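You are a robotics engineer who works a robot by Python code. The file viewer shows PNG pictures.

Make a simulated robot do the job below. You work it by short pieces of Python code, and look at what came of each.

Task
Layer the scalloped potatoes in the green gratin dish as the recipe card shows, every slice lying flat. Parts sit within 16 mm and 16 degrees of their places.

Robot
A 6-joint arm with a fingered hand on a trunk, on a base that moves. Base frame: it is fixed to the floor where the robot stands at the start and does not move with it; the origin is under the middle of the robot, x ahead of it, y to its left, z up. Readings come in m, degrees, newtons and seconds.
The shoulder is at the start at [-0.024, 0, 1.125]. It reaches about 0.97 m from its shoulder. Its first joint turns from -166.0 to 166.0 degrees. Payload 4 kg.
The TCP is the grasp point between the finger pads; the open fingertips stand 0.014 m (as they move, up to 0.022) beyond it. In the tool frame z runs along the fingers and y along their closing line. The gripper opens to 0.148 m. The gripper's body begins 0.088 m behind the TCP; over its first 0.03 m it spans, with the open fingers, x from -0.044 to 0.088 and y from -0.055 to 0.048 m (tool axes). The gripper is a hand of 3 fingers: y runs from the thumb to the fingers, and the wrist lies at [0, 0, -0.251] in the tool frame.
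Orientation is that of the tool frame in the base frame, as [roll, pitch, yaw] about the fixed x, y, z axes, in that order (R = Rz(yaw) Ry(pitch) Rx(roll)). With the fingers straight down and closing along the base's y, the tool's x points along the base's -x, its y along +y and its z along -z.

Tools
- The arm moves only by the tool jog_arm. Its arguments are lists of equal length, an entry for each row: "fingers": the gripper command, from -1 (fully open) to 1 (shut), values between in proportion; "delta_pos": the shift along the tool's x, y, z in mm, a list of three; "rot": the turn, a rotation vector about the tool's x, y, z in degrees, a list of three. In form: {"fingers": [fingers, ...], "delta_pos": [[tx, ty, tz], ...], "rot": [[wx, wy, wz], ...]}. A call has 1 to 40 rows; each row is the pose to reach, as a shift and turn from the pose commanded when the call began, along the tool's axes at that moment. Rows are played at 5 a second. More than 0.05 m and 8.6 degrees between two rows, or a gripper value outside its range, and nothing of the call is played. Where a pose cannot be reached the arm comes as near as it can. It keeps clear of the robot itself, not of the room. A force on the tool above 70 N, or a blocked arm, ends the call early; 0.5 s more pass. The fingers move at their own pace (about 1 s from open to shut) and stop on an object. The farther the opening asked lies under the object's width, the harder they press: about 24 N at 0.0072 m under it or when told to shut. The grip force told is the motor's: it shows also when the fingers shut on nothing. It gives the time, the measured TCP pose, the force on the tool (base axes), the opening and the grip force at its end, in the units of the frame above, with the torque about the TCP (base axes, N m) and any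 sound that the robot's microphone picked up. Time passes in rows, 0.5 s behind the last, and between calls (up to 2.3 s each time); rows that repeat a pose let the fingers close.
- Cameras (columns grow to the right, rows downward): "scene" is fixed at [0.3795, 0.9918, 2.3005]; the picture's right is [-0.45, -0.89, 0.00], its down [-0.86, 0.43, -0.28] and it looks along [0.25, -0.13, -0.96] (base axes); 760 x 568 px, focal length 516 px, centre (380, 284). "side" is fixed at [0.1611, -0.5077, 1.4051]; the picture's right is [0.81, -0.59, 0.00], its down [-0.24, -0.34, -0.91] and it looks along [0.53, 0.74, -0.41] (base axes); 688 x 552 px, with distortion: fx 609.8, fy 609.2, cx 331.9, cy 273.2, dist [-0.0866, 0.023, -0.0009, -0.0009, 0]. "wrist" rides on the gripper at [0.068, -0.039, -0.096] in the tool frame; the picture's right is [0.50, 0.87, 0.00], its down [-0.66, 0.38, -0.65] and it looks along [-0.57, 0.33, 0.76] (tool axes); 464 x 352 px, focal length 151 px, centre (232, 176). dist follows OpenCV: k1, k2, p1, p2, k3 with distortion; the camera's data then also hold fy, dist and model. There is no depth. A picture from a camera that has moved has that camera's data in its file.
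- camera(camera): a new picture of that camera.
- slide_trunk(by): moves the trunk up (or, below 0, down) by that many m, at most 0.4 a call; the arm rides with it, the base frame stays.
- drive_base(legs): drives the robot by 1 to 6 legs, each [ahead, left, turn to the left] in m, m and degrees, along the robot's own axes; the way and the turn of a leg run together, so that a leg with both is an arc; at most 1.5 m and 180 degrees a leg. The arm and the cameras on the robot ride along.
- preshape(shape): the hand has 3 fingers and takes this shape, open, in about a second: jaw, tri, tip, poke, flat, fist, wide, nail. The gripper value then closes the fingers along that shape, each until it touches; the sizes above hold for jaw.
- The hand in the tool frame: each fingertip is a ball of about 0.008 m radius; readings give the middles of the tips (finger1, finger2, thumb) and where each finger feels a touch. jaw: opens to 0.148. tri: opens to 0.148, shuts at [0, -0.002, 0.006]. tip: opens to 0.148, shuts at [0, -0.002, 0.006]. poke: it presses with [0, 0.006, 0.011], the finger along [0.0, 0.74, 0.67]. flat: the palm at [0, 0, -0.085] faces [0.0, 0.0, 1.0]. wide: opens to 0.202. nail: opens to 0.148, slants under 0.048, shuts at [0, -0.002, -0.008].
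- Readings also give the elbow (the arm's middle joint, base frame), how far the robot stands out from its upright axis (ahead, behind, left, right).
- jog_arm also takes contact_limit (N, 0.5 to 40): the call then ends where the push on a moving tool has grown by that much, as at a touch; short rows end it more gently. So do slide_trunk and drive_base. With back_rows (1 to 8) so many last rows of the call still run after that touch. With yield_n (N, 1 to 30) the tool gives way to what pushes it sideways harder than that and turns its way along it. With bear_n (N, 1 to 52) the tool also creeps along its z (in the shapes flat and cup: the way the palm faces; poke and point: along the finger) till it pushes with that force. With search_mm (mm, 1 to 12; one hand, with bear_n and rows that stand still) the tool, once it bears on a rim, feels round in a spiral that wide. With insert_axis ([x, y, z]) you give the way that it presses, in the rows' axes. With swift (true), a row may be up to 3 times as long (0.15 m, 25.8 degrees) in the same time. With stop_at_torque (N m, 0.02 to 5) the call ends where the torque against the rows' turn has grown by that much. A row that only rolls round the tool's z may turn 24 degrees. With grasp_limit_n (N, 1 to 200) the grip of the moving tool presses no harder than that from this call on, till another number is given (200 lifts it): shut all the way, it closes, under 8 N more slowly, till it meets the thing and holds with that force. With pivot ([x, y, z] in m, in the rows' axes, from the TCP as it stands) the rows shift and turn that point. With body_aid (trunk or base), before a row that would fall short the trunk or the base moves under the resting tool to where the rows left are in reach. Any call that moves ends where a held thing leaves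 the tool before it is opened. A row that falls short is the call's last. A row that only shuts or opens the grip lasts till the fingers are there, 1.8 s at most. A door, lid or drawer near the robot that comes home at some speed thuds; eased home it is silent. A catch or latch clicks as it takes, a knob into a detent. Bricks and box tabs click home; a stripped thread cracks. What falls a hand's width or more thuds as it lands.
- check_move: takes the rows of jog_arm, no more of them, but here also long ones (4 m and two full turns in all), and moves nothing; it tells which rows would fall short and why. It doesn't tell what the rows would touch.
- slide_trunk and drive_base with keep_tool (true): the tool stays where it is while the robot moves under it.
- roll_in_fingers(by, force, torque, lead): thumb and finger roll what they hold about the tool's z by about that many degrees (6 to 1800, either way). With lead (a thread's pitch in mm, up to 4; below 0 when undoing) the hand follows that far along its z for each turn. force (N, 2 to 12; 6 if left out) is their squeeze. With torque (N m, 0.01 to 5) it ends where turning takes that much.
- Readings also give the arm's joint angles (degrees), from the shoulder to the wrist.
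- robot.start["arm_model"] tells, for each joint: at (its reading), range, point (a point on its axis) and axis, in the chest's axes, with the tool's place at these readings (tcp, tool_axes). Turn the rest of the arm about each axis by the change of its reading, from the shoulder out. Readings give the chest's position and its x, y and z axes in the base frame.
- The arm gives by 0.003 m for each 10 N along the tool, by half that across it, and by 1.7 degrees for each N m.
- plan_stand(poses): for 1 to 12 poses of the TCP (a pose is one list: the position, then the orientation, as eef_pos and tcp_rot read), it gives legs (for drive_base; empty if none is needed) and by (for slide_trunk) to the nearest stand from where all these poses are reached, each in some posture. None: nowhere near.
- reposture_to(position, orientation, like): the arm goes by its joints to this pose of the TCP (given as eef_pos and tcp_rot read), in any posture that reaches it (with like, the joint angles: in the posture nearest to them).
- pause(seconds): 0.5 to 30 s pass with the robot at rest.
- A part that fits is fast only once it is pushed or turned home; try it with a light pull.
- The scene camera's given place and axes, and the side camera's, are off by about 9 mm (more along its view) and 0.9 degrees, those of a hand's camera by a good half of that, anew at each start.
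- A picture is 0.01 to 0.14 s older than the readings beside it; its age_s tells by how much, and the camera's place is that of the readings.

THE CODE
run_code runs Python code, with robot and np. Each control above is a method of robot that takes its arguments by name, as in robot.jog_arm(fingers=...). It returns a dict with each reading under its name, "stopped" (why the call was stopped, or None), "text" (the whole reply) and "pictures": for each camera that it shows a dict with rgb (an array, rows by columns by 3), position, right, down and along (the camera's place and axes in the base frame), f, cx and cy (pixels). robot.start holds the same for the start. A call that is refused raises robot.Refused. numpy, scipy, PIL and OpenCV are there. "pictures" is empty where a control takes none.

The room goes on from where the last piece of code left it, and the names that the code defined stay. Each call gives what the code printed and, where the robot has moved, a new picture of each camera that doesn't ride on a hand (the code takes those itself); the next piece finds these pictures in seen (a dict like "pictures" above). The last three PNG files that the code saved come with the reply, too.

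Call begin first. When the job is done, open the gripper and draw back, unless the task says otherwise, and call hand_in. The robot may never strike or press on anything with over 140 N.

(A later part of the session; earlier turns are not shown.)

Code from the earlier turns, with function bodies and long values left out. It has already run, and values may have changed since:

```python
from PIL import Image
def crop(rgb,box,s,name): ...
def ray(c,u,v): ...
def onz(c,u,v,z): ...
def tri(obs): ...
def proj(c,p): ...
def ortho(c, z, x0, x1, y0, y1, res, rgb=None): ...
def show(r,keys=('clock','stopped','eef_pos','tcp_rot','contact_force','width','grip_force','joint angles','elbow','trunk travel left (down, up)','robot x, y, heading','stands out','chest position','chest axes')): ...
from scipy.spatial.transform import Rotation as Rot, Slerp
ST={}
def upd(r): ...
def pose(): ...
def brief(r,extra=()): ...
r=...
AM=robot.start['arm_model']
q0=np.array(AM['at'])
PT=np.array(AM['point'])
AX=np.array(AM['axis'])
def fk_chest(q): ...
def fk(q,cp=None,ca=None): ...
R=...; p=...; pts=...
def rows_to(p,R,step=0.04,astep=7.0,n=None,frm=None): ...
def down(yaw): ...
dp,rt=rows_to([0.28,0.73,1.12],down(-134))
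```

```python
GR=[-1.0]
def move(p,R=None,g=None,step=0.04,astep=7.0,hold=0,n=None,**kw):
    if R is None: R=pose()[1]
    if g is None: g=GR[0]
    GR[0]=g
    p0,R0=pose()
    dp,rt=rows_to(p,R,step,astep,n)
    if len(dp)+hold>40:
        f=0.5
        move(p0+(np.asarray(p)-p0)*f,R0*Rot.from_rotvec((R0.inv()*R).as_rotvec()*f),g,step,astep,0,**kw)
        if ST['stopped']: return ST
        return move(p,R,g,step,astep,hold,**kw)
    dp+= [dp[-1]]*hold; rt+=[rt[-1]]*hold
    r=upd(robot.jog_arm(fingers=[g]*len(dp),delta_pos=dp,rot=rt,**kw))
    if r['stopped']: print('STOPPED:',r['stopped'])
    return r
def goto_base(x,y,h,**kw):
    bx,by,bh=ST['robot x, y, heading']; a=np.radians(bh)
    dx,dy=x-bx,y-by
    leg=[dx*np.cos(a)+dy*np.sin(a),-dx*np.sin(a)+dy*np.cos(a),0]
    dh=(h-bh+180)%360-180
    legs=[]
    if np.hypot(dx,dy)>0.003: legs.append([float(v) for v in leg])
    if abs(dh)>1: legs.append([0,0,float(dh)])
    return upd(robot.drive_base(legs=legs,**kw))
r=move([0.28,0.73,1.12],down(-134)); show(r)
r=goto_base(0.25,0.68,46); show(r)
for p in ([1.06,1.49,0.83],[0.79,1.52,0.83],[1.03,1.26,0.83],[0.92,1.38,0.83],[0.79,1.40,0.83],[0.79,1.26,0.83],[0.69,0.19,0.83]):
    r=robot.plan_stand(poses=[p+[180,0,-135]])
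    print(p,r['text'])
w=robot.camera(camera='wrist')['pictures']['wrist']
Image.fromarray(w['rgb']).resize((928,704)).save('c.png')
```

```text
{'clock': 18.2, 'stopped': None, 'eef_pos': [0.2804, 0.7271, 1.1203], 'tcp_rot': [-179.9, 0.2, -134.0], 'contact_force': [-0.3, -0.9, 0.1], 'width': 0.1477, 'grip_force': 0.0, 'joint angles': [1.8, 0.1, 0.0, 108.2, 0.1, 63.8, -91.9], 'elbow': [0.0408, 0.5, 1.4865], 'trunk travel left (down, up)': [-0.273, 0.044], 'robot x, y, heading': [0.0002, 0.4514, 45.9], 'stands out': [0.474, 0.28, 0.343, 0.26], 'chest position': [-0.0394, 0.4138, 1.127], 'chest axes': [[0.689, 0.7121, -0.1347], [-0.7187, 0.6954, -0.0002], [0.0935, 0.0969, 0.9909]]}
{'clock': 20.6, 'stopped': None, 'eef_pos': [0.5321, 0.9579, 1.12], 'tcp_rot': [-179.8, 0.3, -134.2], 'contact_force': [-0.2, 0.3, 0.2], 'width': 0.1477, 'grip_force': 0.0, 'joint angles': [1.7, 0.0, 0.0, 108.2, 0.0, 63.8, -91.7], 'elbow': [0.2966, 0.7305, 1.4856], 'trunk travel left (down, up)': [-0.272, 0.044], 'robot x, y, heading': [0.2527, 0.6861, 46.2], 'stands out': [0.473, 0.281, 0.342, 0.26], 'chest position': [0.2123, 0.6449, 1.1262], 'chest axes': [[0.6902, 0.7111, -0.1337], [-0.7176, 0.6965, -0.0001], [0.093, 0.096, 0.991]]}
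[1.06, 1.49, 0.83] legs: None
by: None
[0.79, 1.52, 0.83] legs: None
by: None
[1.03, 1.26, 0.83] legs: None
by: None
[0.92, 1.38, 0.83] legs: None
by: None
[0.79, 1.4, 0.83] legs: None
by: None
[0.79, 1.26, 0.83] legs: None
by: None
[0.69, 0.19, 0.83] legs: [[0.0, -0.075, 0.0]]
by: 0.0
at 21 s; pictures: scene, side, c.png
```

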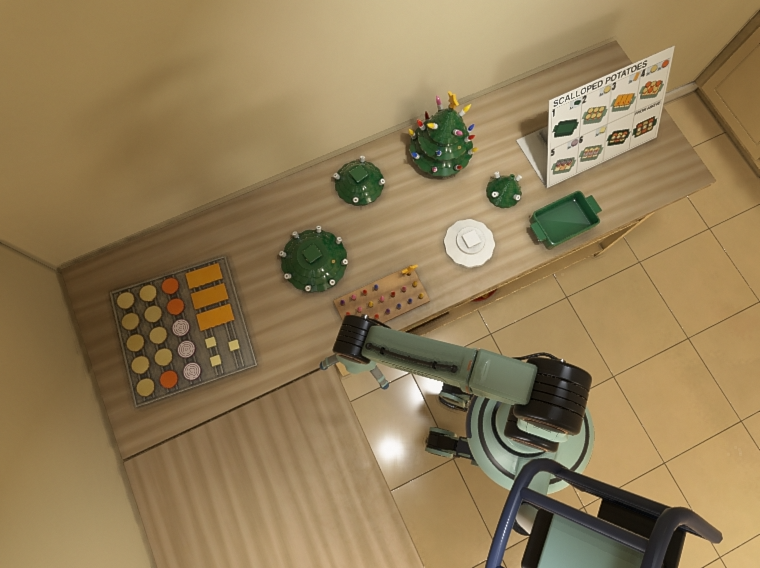

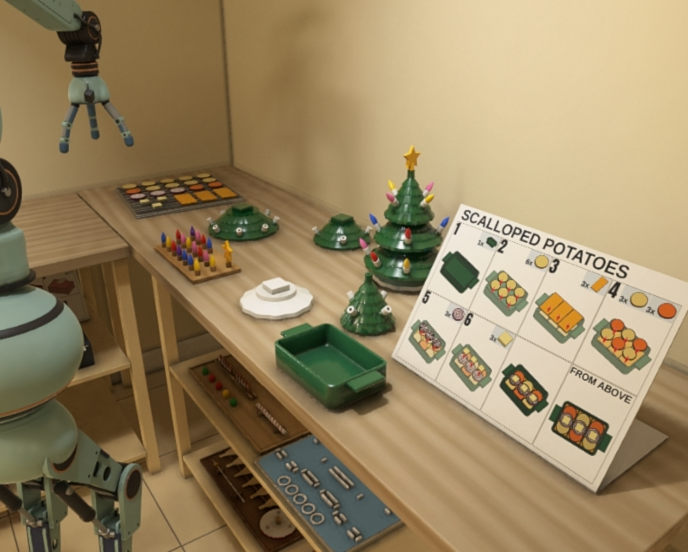

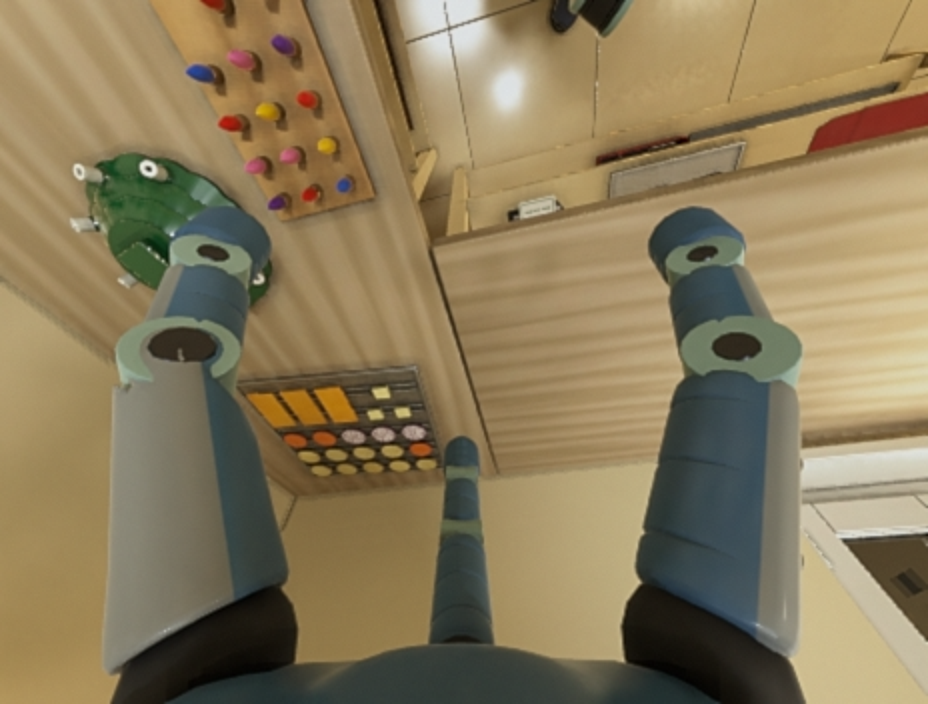

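```python
S=seen['scene'];D=seen['side']
print('body',onz(S,530,425,0.85),onz(S,594,425,0.85),'knee',tri([(S,443,398),(D,135,480)]))
r=goto_base(0.315,0.75,46); show(r)
LOG=[]
def snap(name=None,s=2,log=True):
    r=robot.camera(camera='wrist'); w=r['pictures']['wrist']
    if 'eef_pos' in r: upd(r)
    w['tcp']=np.array(ST['eef_pos']);w['rot']=np.array(ST['tcp_rot']);w['tips']=np.array(ST['fingertips'])
    if log: LOG.append(w)
    if name: Image.fromarray(w['rgb']).resize((464*s,352*s),Image.LANCZOS).save(name)
    return w
r=move([0.76,1.21,1.0],down(-134)); show(r)
w=snap('c.png',3)
print(robot.camera(camera='wrist').keys())
```

```text
body [0.2187 0.617  0.85  ] [0.1405 0.4619 0.85  ] knee (array([0.414 , 0.7152, 0.3132]), [0.023388304857671124, 0.023388304857671353])
{'clock': 22.2, 'stopped': None, 'eef_pos': [0.5933, 1.0188, 1.1193], 'tcp_rot': [-179.8, 0.2, -134.2], 'contact_force': [0.3, -0.3, -0.9], 'width': 0.1477, 'grip_force': 0.1, 'joint angles': [1.7, 0.1, 0.0, 108.2, 0.0, 63.7, -91.7], 'elbow': [0.3585, 0.7906, 1.4866], 'trunk travel left (down, up)': [-0.273, 0.044], 'robot x, y, heading': [0.3129, 0.75, 45.9], 'stands out': [0.474, 0.28, 0.342, 0.26], 'chest position': [0.2745, 0.7075, 1.1267], 'chest axes': [[0.6909, 0.7103, -0.1344], [-0.7168, 0.6973, 0.0], [0.0937, 0.0964, 0.9909]]}
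{'clock': 24.2, 'stopped': None, 'eef_pos': [0.7627, 1.2117, 1.001], 'tcp_rot': [-179.9, 0.0, -134.3], 'contact_force': [-0.4, 0.3, -0.8], 'width': 0.1477, 'grip_force': 0.1, 'joint angles': [-0.2, 47.0, 0.0, 50.8, -0.2, 74.4, -89.8], 'elbow': [0.5238, 0.9626, 1.3083], 'trunk travel left (down, up)': [-0.273, 0.044], 'robot x, y, heading': [0.3131, 0.7502, 45.9], 'stands out': [0.728, 0.28, 0.342, 0.26], 'chest position': [0.2741, 0.7083, 1.1273], 'chest axes': [[0.6909, 0.7103, -0.1347], [-0.7168, 0.6973, 0.0], [0.0939, 0.0966, 0.9909]]}
dict_keys(['stopped', 'text', 'taken', 'pictures'])
at 24 s; pictures: scene, side, c.png
```

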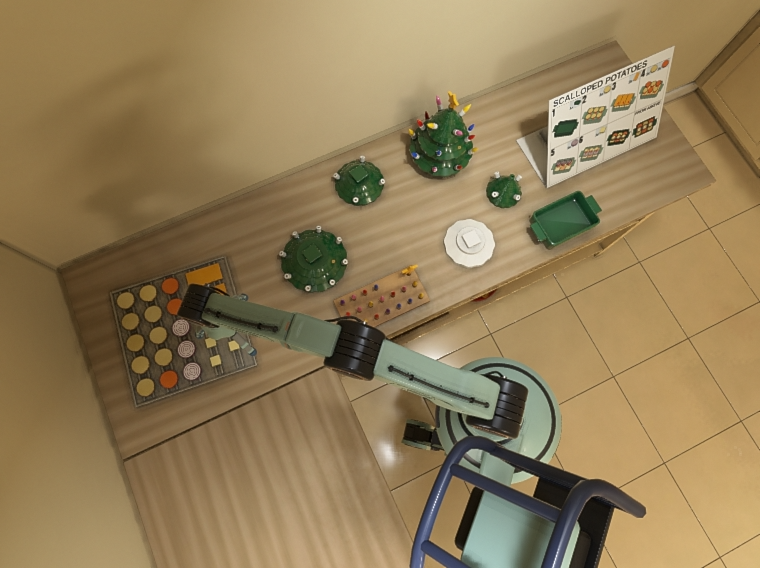

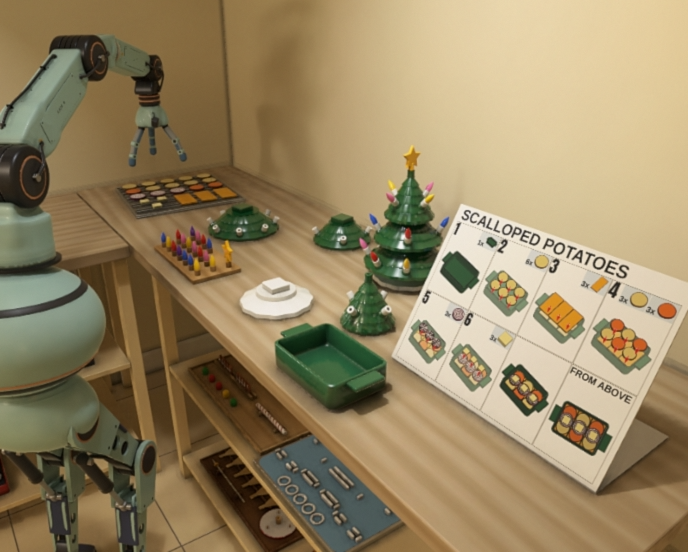

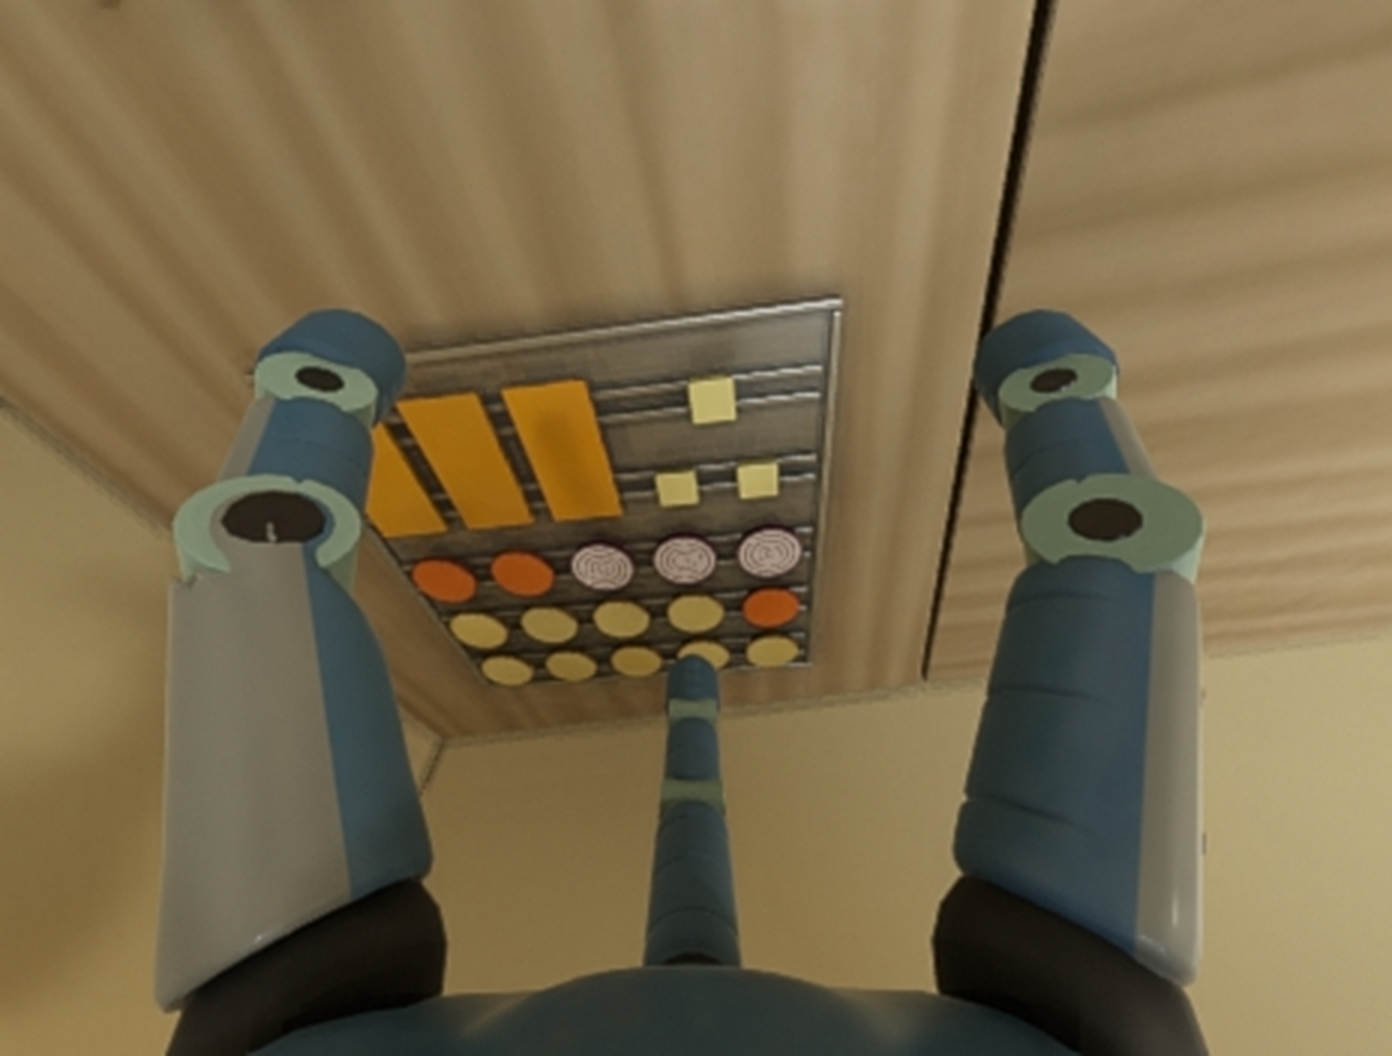

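```python
views=[([0.76,1.21,0.93],-134),([0.76,1.22,0.88],-134),([0.74,1.26,0.88],-170),([0.74,1.24,0.95],170),([0.80,1.18,0.90],-100),([0.70,1.26,0.92],-150)]
for i,(p,yaw) in enumerate(views):
    r=move(p,down(yaw),hold=1); brief(r)
    w=snap('v%d.png'%i,3)
snapn=len(LOG)
for i,n in ((2,'a.png'),(3,'b.png'),(5,'c.png')):
    Image.fromarray(LOG[i]['rgb']).resize((464*3,352*3),Image.LANCZOS).save(n)
```

```text
{'clock': 25.0, 'stopped': None, 'eef_pos': [0.7589, 1.2091, 0.9297], 'tcp_rot': [179.7, 0.1, -133.7], 'contact_force': [0.4, 0.3, -0.5], 'width': 0.1477, 'grip_force': 0.1}
{'clock': 26.0, 'stopped': None, 'eef_pos': [0.7596, 1.2207, 0.879], 'tcp_rot': [-179.8, -0.1, -134.0], 'contact_force': [0.0, -0.7, 0.3], 'width': 0.1477, 'grip_force': 0.0}
{'clock': 27.7, 'stopped': None, 'eef_pos': [0.7411, 1.2588, 0.8816], 'tcp_rot': [-179.9, 0.2, -169.9], 'contact_force': [-0.7, 0.2, 0.0], 'width': 0.1477, 'grip_force': 0.1}
{'clock': 28.8, 'stopped': None, 'eef_pos': [0.74, 1.2396, 0.9483], 'tcp_rot': [-179.9, -0.1, 169.8], 'contact_force': [0.0, 0.1, -0.3], 'width': 0.1477, 'grip_force': 0.0}
{'clock': 31.8, 'stopped': None, 'eef_pos': [0.8, 1.1805, 0.9006], 'tcp_rot': [179.9, 0.0, -99.7], 'contact_force': [-0.6, 0.0, 0.8], 'width': 0.1477, 'grip_force': 0.2}
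{'clock': 34.0, 'stopped': None, 'eef_pos': [0.6987, 1.2624, 0.9207], 'tcp_rot': [-180.0, 0.2, -150.4], 'contact_force': [0.5, 0.1, 0.1], 'width': 0.1477, 'grip_force': 0.0}
at 34 s; pictures: scene, side, a.png, b.png, c.png
```

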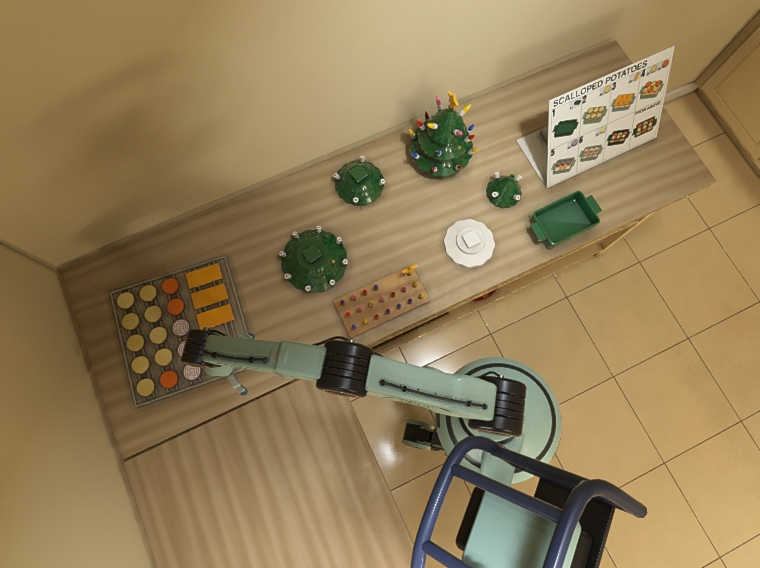

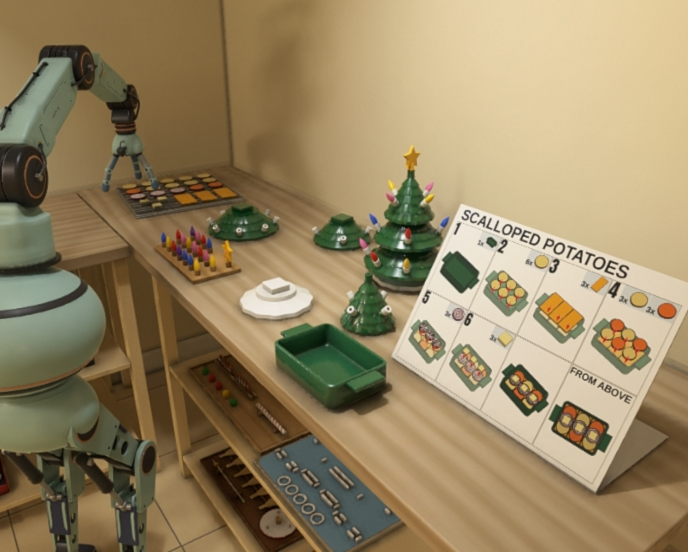

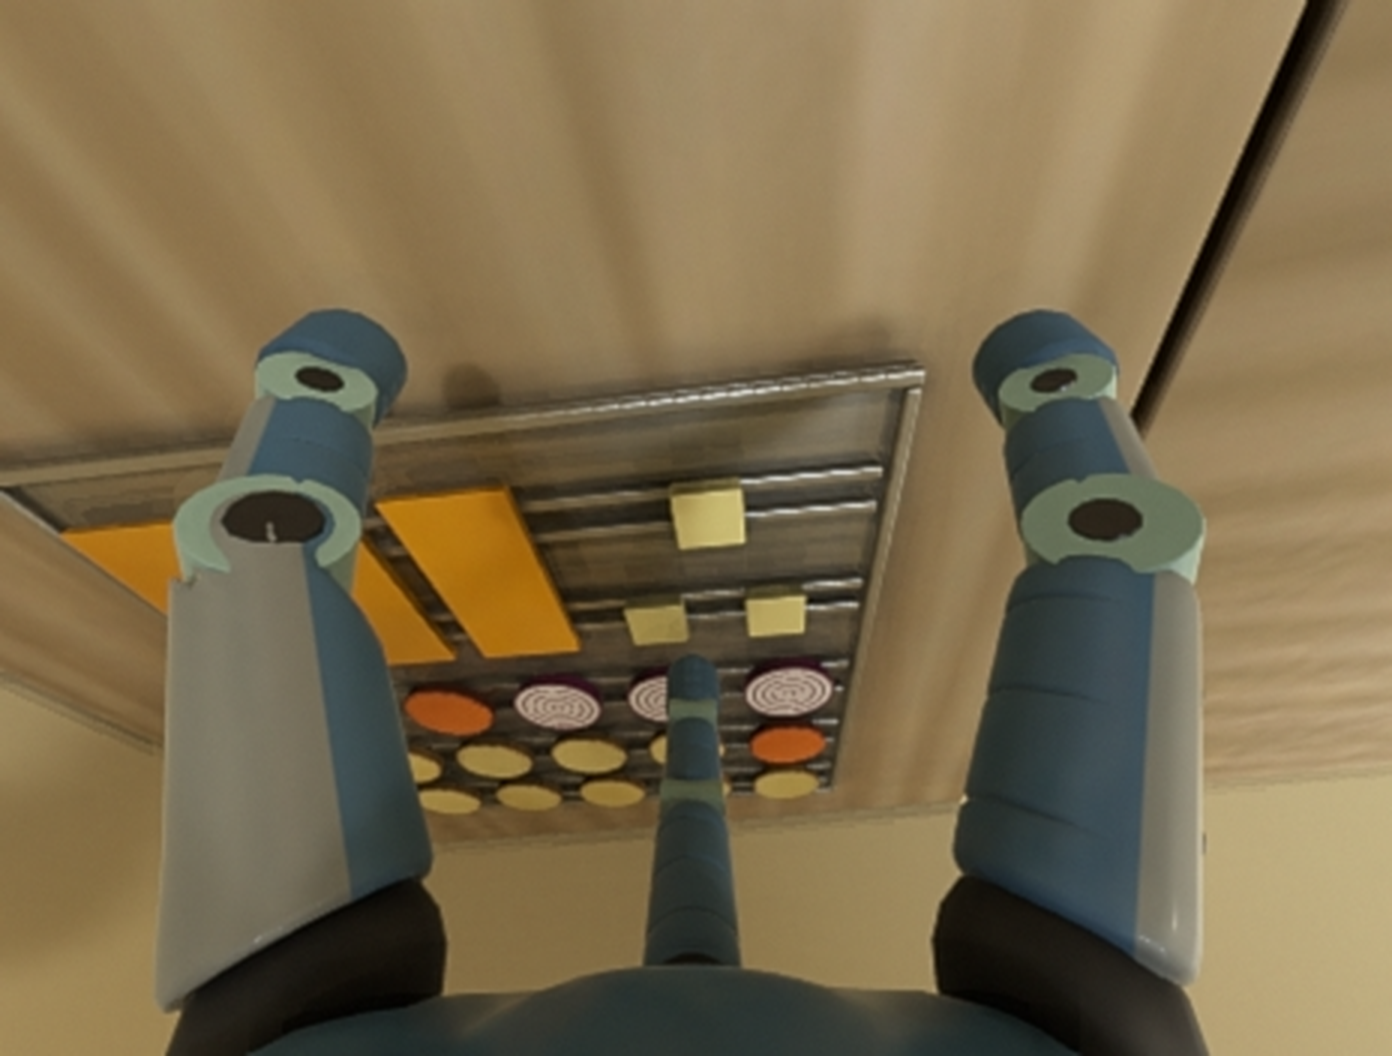

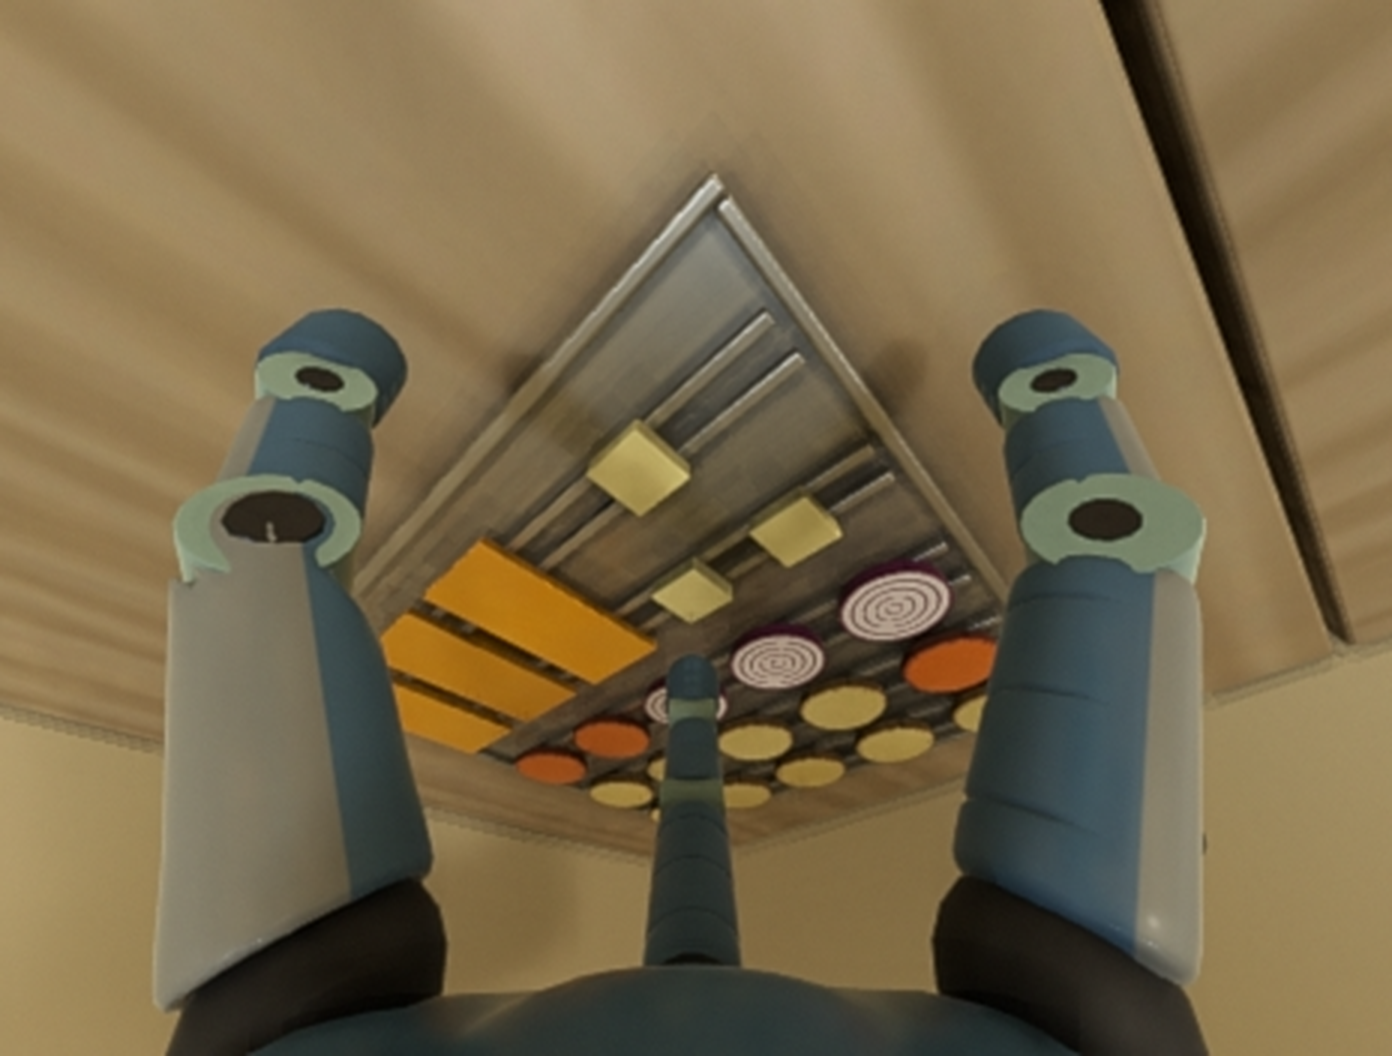

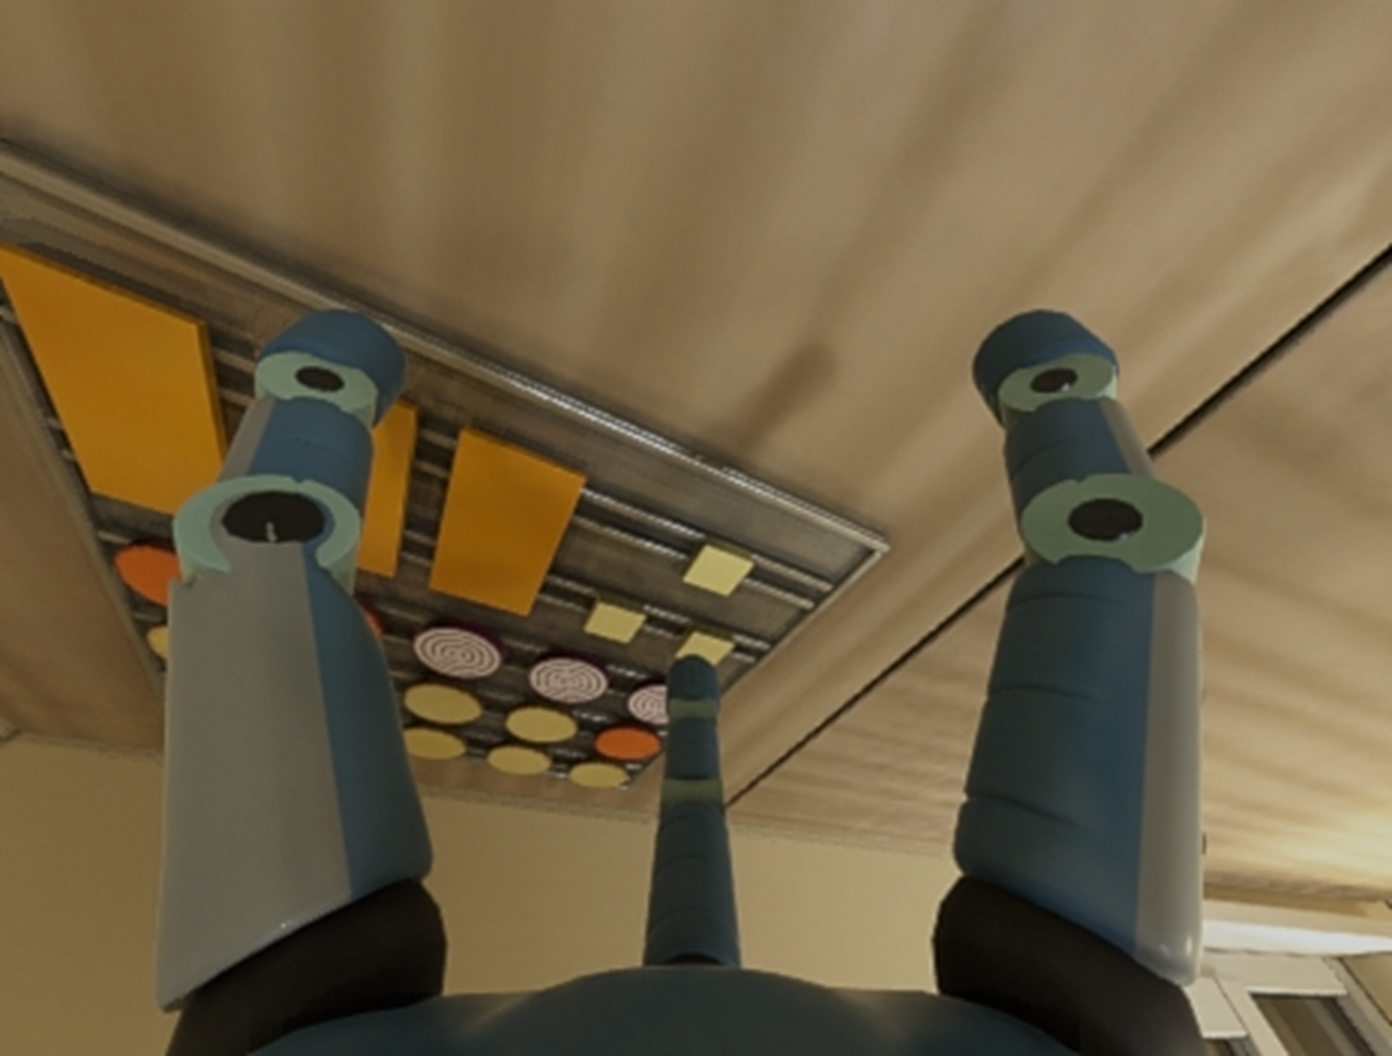

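```python
from scipy.optimize import least_squares
OB={0:dict(b1=(713,401),b2=(758,482),b3=(677,490),o1=(769,553),o2=(684,560),o3=(602,567),s1=(771,607),s2=(522,574),s3=(443,581),c1=(585,381),c2=(501,388),c3=(620,516),c4=(554,521),pA1=(772,651),tc=(842,299)),
2:dict(b1=(709,519),b2=(777,617),b3=(657,625),o1=(788,692),o3=(557,706),s1=(788,745),s2=(449,713),c1=(508,488),c2=(377,503),c3=(579,651),c4=(486,658),pA1=(786,785),tc=(924,370)),
3:dict(b1=(638,471),b2=(795,531),b3=(693,593),o1=(895,605),o2=(778,661),s2=(611,739),s3=(551,768),c1=(482,541),c2=(423,598),c3=(656,648),c4=(592,685),tc=(715,177)),
5:dict(b1=(717,570),b3=(614,622),o2=(567,680),o3=(457,652),s1=(628,744),c1=(584,479),c2=(462,430),c3=(529,616),c4=(430,589),pA1=(598,776),tc=(889,547))}
def corr(w,x):
    Rc=np.stack([w['right'],w['down'],w['along']],1)
    R2=Rc@Rot.from_rotvec(x[3:6]).as_matrix()
    c=dict(w);c['position']=w['position']+Rc@x[:3];c['right'],c['down'],c['along']=R2.T
    return c
names=sorted({k for o in OB.values() for k in o})
X0=np.array([tri([(LOG[i],o[k][0]/3,o[k][1]/3) for i,o in OB.items() if k in o])[0] for k in names])
def res(x):
    X=x[6:].reshape(-1,3);out=[]
    for i,o in OB.items():
        c=corr(LOG[i],x)
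        for k,uv in o.items(): out+=list(proj(c,X[names.index(k)])-np.array(uv)/3)
    return np.r_[out,x[:3]/0.005*0.3,x[3:6]/0.01*0.3]
s=least_squares(res,np.r_[np.zeros(6),X0.ravel()])
print(s.x[:3],np.degrees(s.x[3:6]),np.sqrt(np.mean(s.fun**2)),np.sqrt(np.mean(res(np.r_[np.zeros(6),X0.ravel()])**2)))
for k,p in zip(names,s.x[6:].reshape(-1,3)): print(k,p)
WC=s.x[:6].copy()
c=corr(LOG[0],WC);R=Rot.from_euler('xyz',LOG[0]['rot'],degrees=True)
print([proj(c,LOG[0]['tcp']+R.apply(t))*3 for t in LOG[0]['tips']])
```

```text
[ 0.0056  0.0052 -0.0039] [ 0.6353 -0.6747  1.7201] 0.4042081379744514 0.7333696090751733
b1 [0.7596 1.2534 0.848 ]
b2 [0.7445 1.3173 0.8486]
b3 [0.7995 1.3093 0.8474]
c1 [0.8299 1.2229 0.8432]
c2 [0.8788 1.214  0.8448]
c3 [0.845  1.3203 0.8461]
c4 [0.8934 1.3115 0.8471]
o1 [0.7492 1.3898 0.8453]
o2 [0.8151 1.3787 0.8456]
o3 [0.8804 1.3647 0.8474]
pA1 [0.7695 1.5159 0.8479]
s1 [0.7588 1.4511 0.8479]
s2 [0.9474 1.3563 0.845 ]
s3 [1.0148 1.3467 0.8438]
tc [0.6794 1.222  0.8374]
[array([982.4288, 338.703 ]), array([694.5467, 654.9233]), array([377.6733, 356.0466])]
at 34 s; pictures: none, as the robot has not moved
```

```python
c=LOG[0];R=Rot.from_euler('xyz',LOG[0]['rot'],degrees=True)
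print([proj(c,LOG[0]['tcp']+R.apply(t))*3 for t in LOG[0]['tips']])
for k,p in zip(names,X0): print(k,p)
for w in LOG:
    R=Rot.from_euler('xyz',w['rot'],degrees=True)
    print(R.inv().apply(w['position']-w['tcp']),R.inv().apply(w['along']),R.inv().apply(w['right']),w['f'],w['age_s'],[k for k in w])
print(res(np.r_[np.zeros(6),X0.ravel()])[:-6].reshape(-1,2).round(1).tolist())
```

```text
[array([1017.8338,  358.9466]), array([699.3178, 665.0011]), array([386.3477, 355.0938])]
b1 [0.7631 1.2512 0.8453]
b2 [0.7468 1.3164 0.8428]
b3 [0.8009 1.308  0.8451]
c1 [0.8332 1.2231 0.8414]
c2 [0.8815 1.2156 0.8436]
c3 [0.8459 1.3205 0.8443]
c4 [0.8939 1.3129 0.8459]
o1 [0.7493 1.3894 0.8396]
o2 [0.8143 1.377  0.8439]
o3 [0.8794 1.3658 0.8466]
pA1 [0.7651 1.5108 0.848 ]
s1 [0.7565 1.4467 0.8472]
s2 [0.9482 1.3607 0.843 ]
s3 [1.0164 1.3529 0.8425]
tc [0.685  1.2172 0.8351]
[ 0.067  -0.0399 -0.0965] [-0.5652  0.3266  0.7575] [0.5024 0.8646 0.0022] 150.7 0.035 ['position', 'right', 'down', 'along', 'f', 'cx', 'cy', 'age_s', 'rgb', 'tcp', 'rot', 'tips']
[ 0.0671 -0.0386 -0.0974] [-0.564   0.3286  0.7575] [ 0.5009  0.8655 -0.0025] 150.7 0.023 ['position', 'right', 'down', 'along', 'f', 'cx', 'cy', 'age_s', 'rgb', 'tcp', 'rot', 'tips']
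[ 0.0673 -0.0405 -0.0966] [-0.5666  0.3269  0.7564] [0.5001 0.8659 0.0003] 150.7 0.028 ['position', 'right', 'down', 'along', 'f', 'cx', 'cy', 'age_s', 'rgb', 'tcp', 'rot', 'tips']
[ 0.0677 -0.0388 -0.0942] [-0.5674  0.3275  0.7555] [ 0.4996  0.8663 -0.0003] 150.7 0.036 ['position', 'right', 'down', 'along', 'f', 'cx', 'cy', 'age_s', 'rgb', 'tcp', 'rot', 'tips']
[ 0.0668 -0.0397 -0.095 ] [-0.5673  0.3271  0.7558] [0.5007 0.8657 0.0013] 150.7 0.041 ['position', 'right', 'down', 'along', 'f', 'cx', 'cy', 'age_s', 'rgb', 'tcp', 'rot', 'tips']
[ 0.0674 -0.0386 -0.0971] [-0.568   0.3262  0.7557] [ 0.4974  0.8676 -0.0006] 150.7 0.039 ['position', 'right', 'down', 'along', 'f', 'cx', 'cy', 'age_s', 'rgb', 'tcp', 'rot', 'tips']
[ 0.067  -0.0403 -0.0968] [-0.5642  0.3275  0.758 ] [ 0.5006  0.8657 -0.0011] 150.7 0.017 ['position', 'right', 'down', 'along', 'f', 'cx', 'cy', 'age_s', 'rgb', 'tcp', 'rot', 'tips']
[[0.5, -0.7], [0.2, -0.8], [0.5, -0.9], [0.2, -0.3], [0.6, -0.2], [0.2, -0.3], [0.2, -0.1], [-0.1, -0.4], [-0.1, -0.3], [0.4, -0.6], [0.9, 0.1], [1.0, -1.0], [0.8, -0.7], [0.0, -0.0], [0.4, -0.3], [0.6, 0.6], [-0.4, -0.5], [0.6, 0.3], [-0.2, -0.7], [0.2, 0.8], [-0.0, 0.9], [0.1, -0.3], [-0.1, 1.4], [0.2, 0.7], [0.6, 0.6], [0.0, 0.7], [0.1, 0.8], [0.7, 1.7], [0.2, 2.1], [1.0, 1.6], [0.3, 2.1], [0.5, 1.2], [0.1, 1.5], [0.3, 0.7], [0.3, 0.3], [0.3, 1.0], [-0.5, 0.5], [-0.0, 1.5], [0.1, 1.0], [-0.7, 1.0], [0.0, -1.1], [-0.3, -1.1], [-0.0, -1.1], [-0.3, -0.5], [-0.0, -0.6], [0.4, -1.4], [-0.6, -1.3], [-1.2, -0.9], [-0.7, -1.0], [0.1, -0.7], [0.2, -1.0]]
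at 34 s; pictures: none, as the robot has not moved
```

```python
def grip(g,n=1,**kw):
    GR[0]=g
    r=upd(robot.jog_arm(fingers=[g]*n,delta_pos=[[0,0,0]]*n,rot=[[0,0,0]]*n,**kw))
    if r['stopped']: print('STOPPED:',r['stopped'])
    return r
def probe(x,y,z0,z1,R,lim=3):
    move([x,y,z0],R)
    r=move([x,y,z1],R,step=0.003,contact_limit=lim)
    brief(r,('fingertips',)); out=np.array(r['eef_pos']); 
    print(r['text'])
    move([x,y,z0],R)
    return out
move([0.70,1.15,0.92],down(-134))
r=grip(1,2); brief(r,('fingertips',))
snap('a.png',3)
probe(0.70,1.15,0.875,0.815,down(-134))
probe(0.54,1.15,0.875,0.815,down(-134))
```

```text
{'clock': 40.7, 'stopped': None, 'eef_pos': [0.7, 1.1491, 0.9194], 'tcp_rot': [179.9, -0.3, -133.8], 'contact_force': [-0.5, 0.0, -0.1], 'width': 0.0508, 'grip_force': 9.2, 'fingertips': [[0.0066, 0.0044, 0.0069], [-0.0078, 0.0036, 0.0071], [0.0008, -0.0687, 0.0059]]}
STOPPED: stopped in row 16: the force on the tool changed by as much as was asked; the commanded pose now lies on the row's line, as far along as the tool got
{'clock': 46.4, 'stopped': "stopped in row 16: the force on the tool changed by as much as was asked; the commanded pose now lies on the row's line, as far along as the tool got", 'eef_pos': [0.7008, 1.1502, 0.836], 'tcp_rot': [179.9, 0.1, -133.8], 'contact_force': [-0.1, -0.3, -0.6], 'width': 0.0, 'grip_force': 23.8, 'fingertips': [[0.0054, 0.0029, 0.0068], [-0.0047, 0.0032, 0.0062], [0.0, -0.0059, 0.0048]]}
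clock: 46.4
eef_pos: [0.7008, 1.1502, 0.836]
tcp_rot: [179.9, 0.1, -133.8]
contact_force: [-0.1, -0.3, -0.6]
wrist_torque: [0.0, 0.04, 0.02]
width: 0.0
grip_force: 23.8
shape: jaw
fingertips: [[0.0054, 0.0029, 0.0068], [-0.0047, 0.0032, 0.0062], [0.0, -0.0059, 0.0048]]
joint angles: [-0.2, 45.5, 0.0, 84.4, 0.1, 42.2, -90.2]
elbow: [0.5209, 0.9636, 1.3182]
joints allow a turn about the tool's z of: [260.0, -80.0]
trunk travel left (down, up): [-0.273, 0.044]
robot x, y, heading: [0.3131, 0.7502, 45.9]
stands out: [0.61, 0.28, 0.342, 0.26]
chest position: [0.2741, 0.7082, 1.1273]
chest axes: [[0.6909, 0.7103, -0.1348], [-0.7168, 0.6973, 0.0], [0.094, 0.0966, 0.9909]]
stopped in row 16: the force on the tool changed by as much as was asked; the commanded pose now lies on the row's line, as far along as the tool got
STOPPED: stopped in row 15: the force on the tool changed by as much as was asked; the commanded pose now lies on the row's line, as far along as the tool got
{'clock': 51.7, 'stopped': "stopped in row 15: the force on the tool changed by as much as was asked; the commanded pose now lies on the row's line, as far along as the tool got", 'eef_pos': [0.5417, 1.1494, 0.8368], 'tcp_rot': [179.7, -0.2, -134.3], 'contact_force': [0.0, -0.2, 0.8], 'width': 0.0, 'grip_force': 23.9, 'fingertips': [[0.0054, 0.0029, 0.0068], [-0.0057, 0.0023, 0.0054], [0.0, -0.0059, 0.0048]]}
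clock: 51.7
eef_pos: [0.5417, 1.1494, 0.8368]
tcp_rot: [179.7, -0.2, -134.3]
contact_force: [0.0, -0.2, 0.8]
wrist_torque: [-0.03, 0.0, -0.02]
width: 0.0
grip_force: 23.9
shape: jaw
fingertips: [[0.0054, 0.0029, 0.0068], [-0.0057, 0.0023, 0.0054], [0.0, -0.0059, 0.0048]]
joint angles: [-13.6, 35.8, 0.0, 107.4, -3.0, 29.4, -73.8]
elbow: [0.4486, 0.9706, 1.3702]
joints allow a turn about the tool's z of: [240.0, -100.0]
trunk travel left (down, up): [-0.273, 0.044]
robot x, y, heading: [0.3131, 0.7502, 45.9]
stands out: [0.503, 0.28, 0.342, 0.26]
chest position: [0.2741, 0.7081, 1.1273]
chest axes: [[0.6909, 0.7103, -0.1348], [-0.7168, 0.6973, 0.0], [0.094, 0.0966, 0.9909]]
stopped in row 15: the force on the tool changed by as much as was asked; the commanded pose now lies on the row's line, as far along as the tool got
at 52 s; pictures: scene, side, a.png
```

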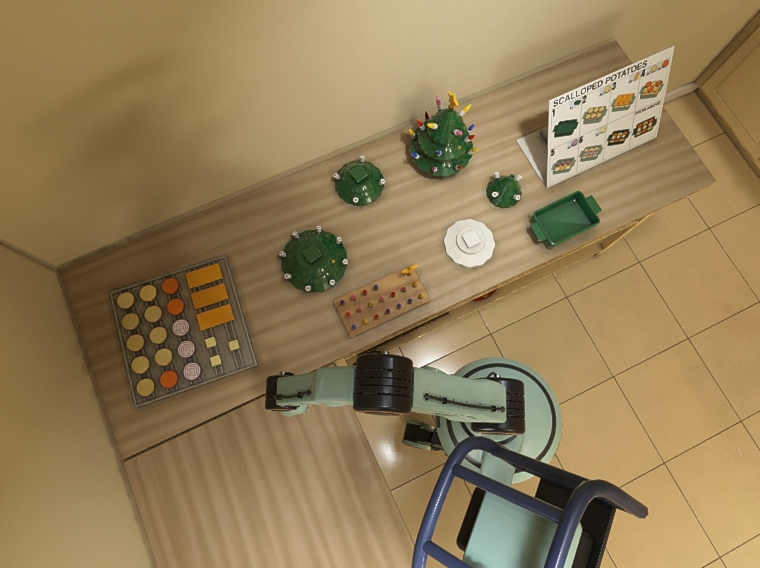

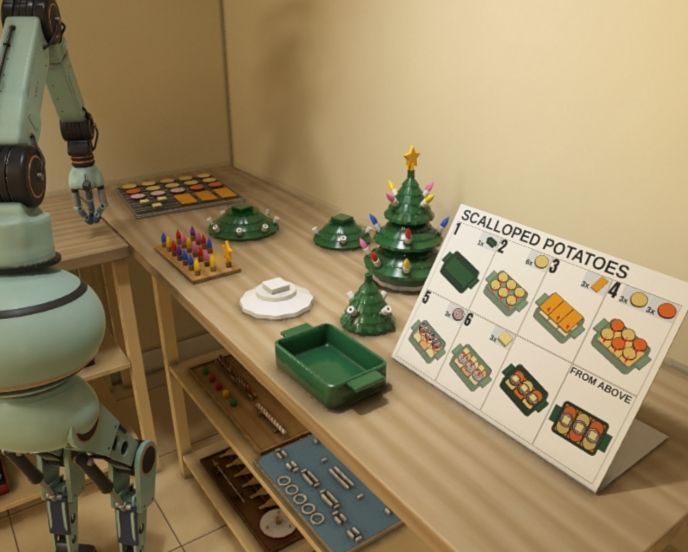

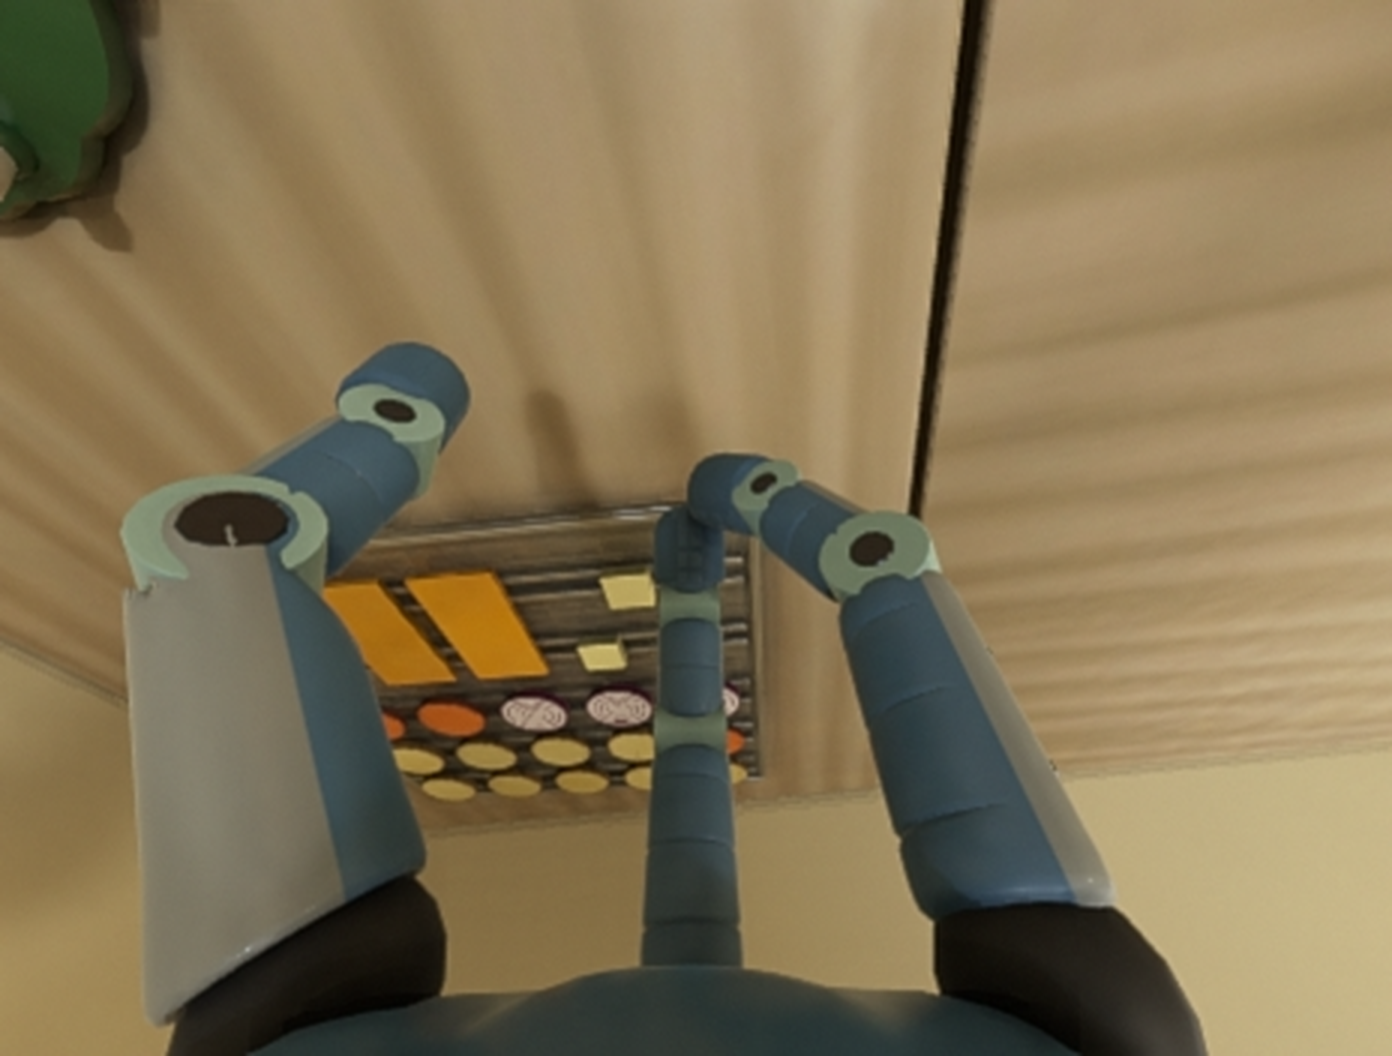

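```python
R=down(-134)
move([0.74,1.175,0.875],R); w0=snap()
move([0.74,1.175,0.8395],R,step=0.01)
n=np.array([0.148,0.989,0])
for k in range(12):
    p=np.array([0.74,1.175,0.8395])+n*0.003*(k+1)
    r=move(p,R,step=0.0015,contact_limit=8,hold=0); brief(r)
    if r['stopped'] or abs(r['contact_force'][1])>6: break
snap('a.png',3)
```

```text
{'clock': 55.7, 'stopped': None, 'eef_pos': [0.741, 1.1805, 0.8394], 'tcp_rot': [179.6, 0.3, -134.4], 'contact_force': [-0.1, -0.1, 0.9], 'width': 0.0, 'grip_force': 23.9}
{'clock': 56.3, 'stopped': None, 'eef_pos': [0.7409, 1.18, 0.8393], 'tcp_rot': [179.7, -0.3, -133.9], 'contact_force': [0.3, 0.2, -0.4], 'width': 0.0, 'grip_force': 24.2}
{'clock': 57.3, 'stopped': None, 'eef_pos': [0.7398, 1.1834, 0.84], 'tcp_rot': [-179.8, 0.1, -133.8], 'contact_force': [0.7, 0.1, 0.4], 'width': 0.0, 'grip_force': 23.5}
{'clock': 58.2, 'stopped': None, 'eef_pos': [0.7434, 1.1874, 0.8374], 'tcp_rot': [-179.9, 0.0, -133.9], 'contact_force': [-0.2, -0.5, -0.5], 'width': 0.0, 'grip_force': 23.9}
{'clock': 59.1, 'stopped': None, 'eef_pos': [0.7417, 1.1876, 0.8418], 'tcp_rot': [-179.8, 0.0, -134.4], 'contact_force': [0.2, -0.4, -0.9], 'width': 0.0, 'grip_force': 24.0}
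{'clock': 60.2, 'stopped': None, 'eef_pos': [0.7418, 1.1944, 0.8396], 'tcp_rot': [179.6, -0.2, -133.8], 'contact_force': [-0.6, -1.6, 1.5], 'width': 0.0, 'grip_force': 24.0}
{'clock': 60.8, 'stopped': None, 'eef_pos': [0.7436, 1.1944, 0.8407], 'tcp_rot': [180.0, 0.4, -133.8], 'contact_force': [-1.5, -3.1, 3.7], 'width': 0.0, 'grip_force': 23.9}
{'clock': 61.7, 'stopped': None, 'eef_pos': [0.7438, 1.1997, 0.84], 'tcp_rot': [-179.8, 0.0, -134.3], 'contact_force': [-1.3, -5.9, 6.4], 'width': 0.0, 'grip_force': 24.1}
{'clock': 62.4, 'stopped': None, 'eef_pos': [0.7446, 1.2006, 0.8403], 'tcp_rot': [-179.9, 0.2, -133.9], 'contact_force': [-1.1, -4.2, 7.5], 'width': 0.0, 'grip_force': 23.9}
{'clock': 63.4, 'stopped': None, 'eef_pos': [0.7435, 1.2046, 0.8394], 'tcp_rot': [179.8, -0.3, -133.9], 'contact_force': [-1.1, -5.9, 8.9], 'width': 0.0, 'grip_force': 23.9}
{'clock': 64.2, 'stopped': None, 'eef_pos': [0.7449, 1.2084, 0.8406], 'tcp_rot': [-179.8, 0.1, -134.0], 'contact_force': [-1.8, -5.0, 8.5], 'width': 0.0, 'grip_force': 24.3}
{'clock': 64.9, 'stopped': None, 'eef_pos': [0.7451, 1.2094, 0.839], 'tcp_rot': [179.7, 0.1, -133.9], 'contact_force': [-2.7, -7.3, 10.9], 'width': 0.0, 'grip_force': 23.7}
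at 65 s; pictures: scene, side, a.png
```

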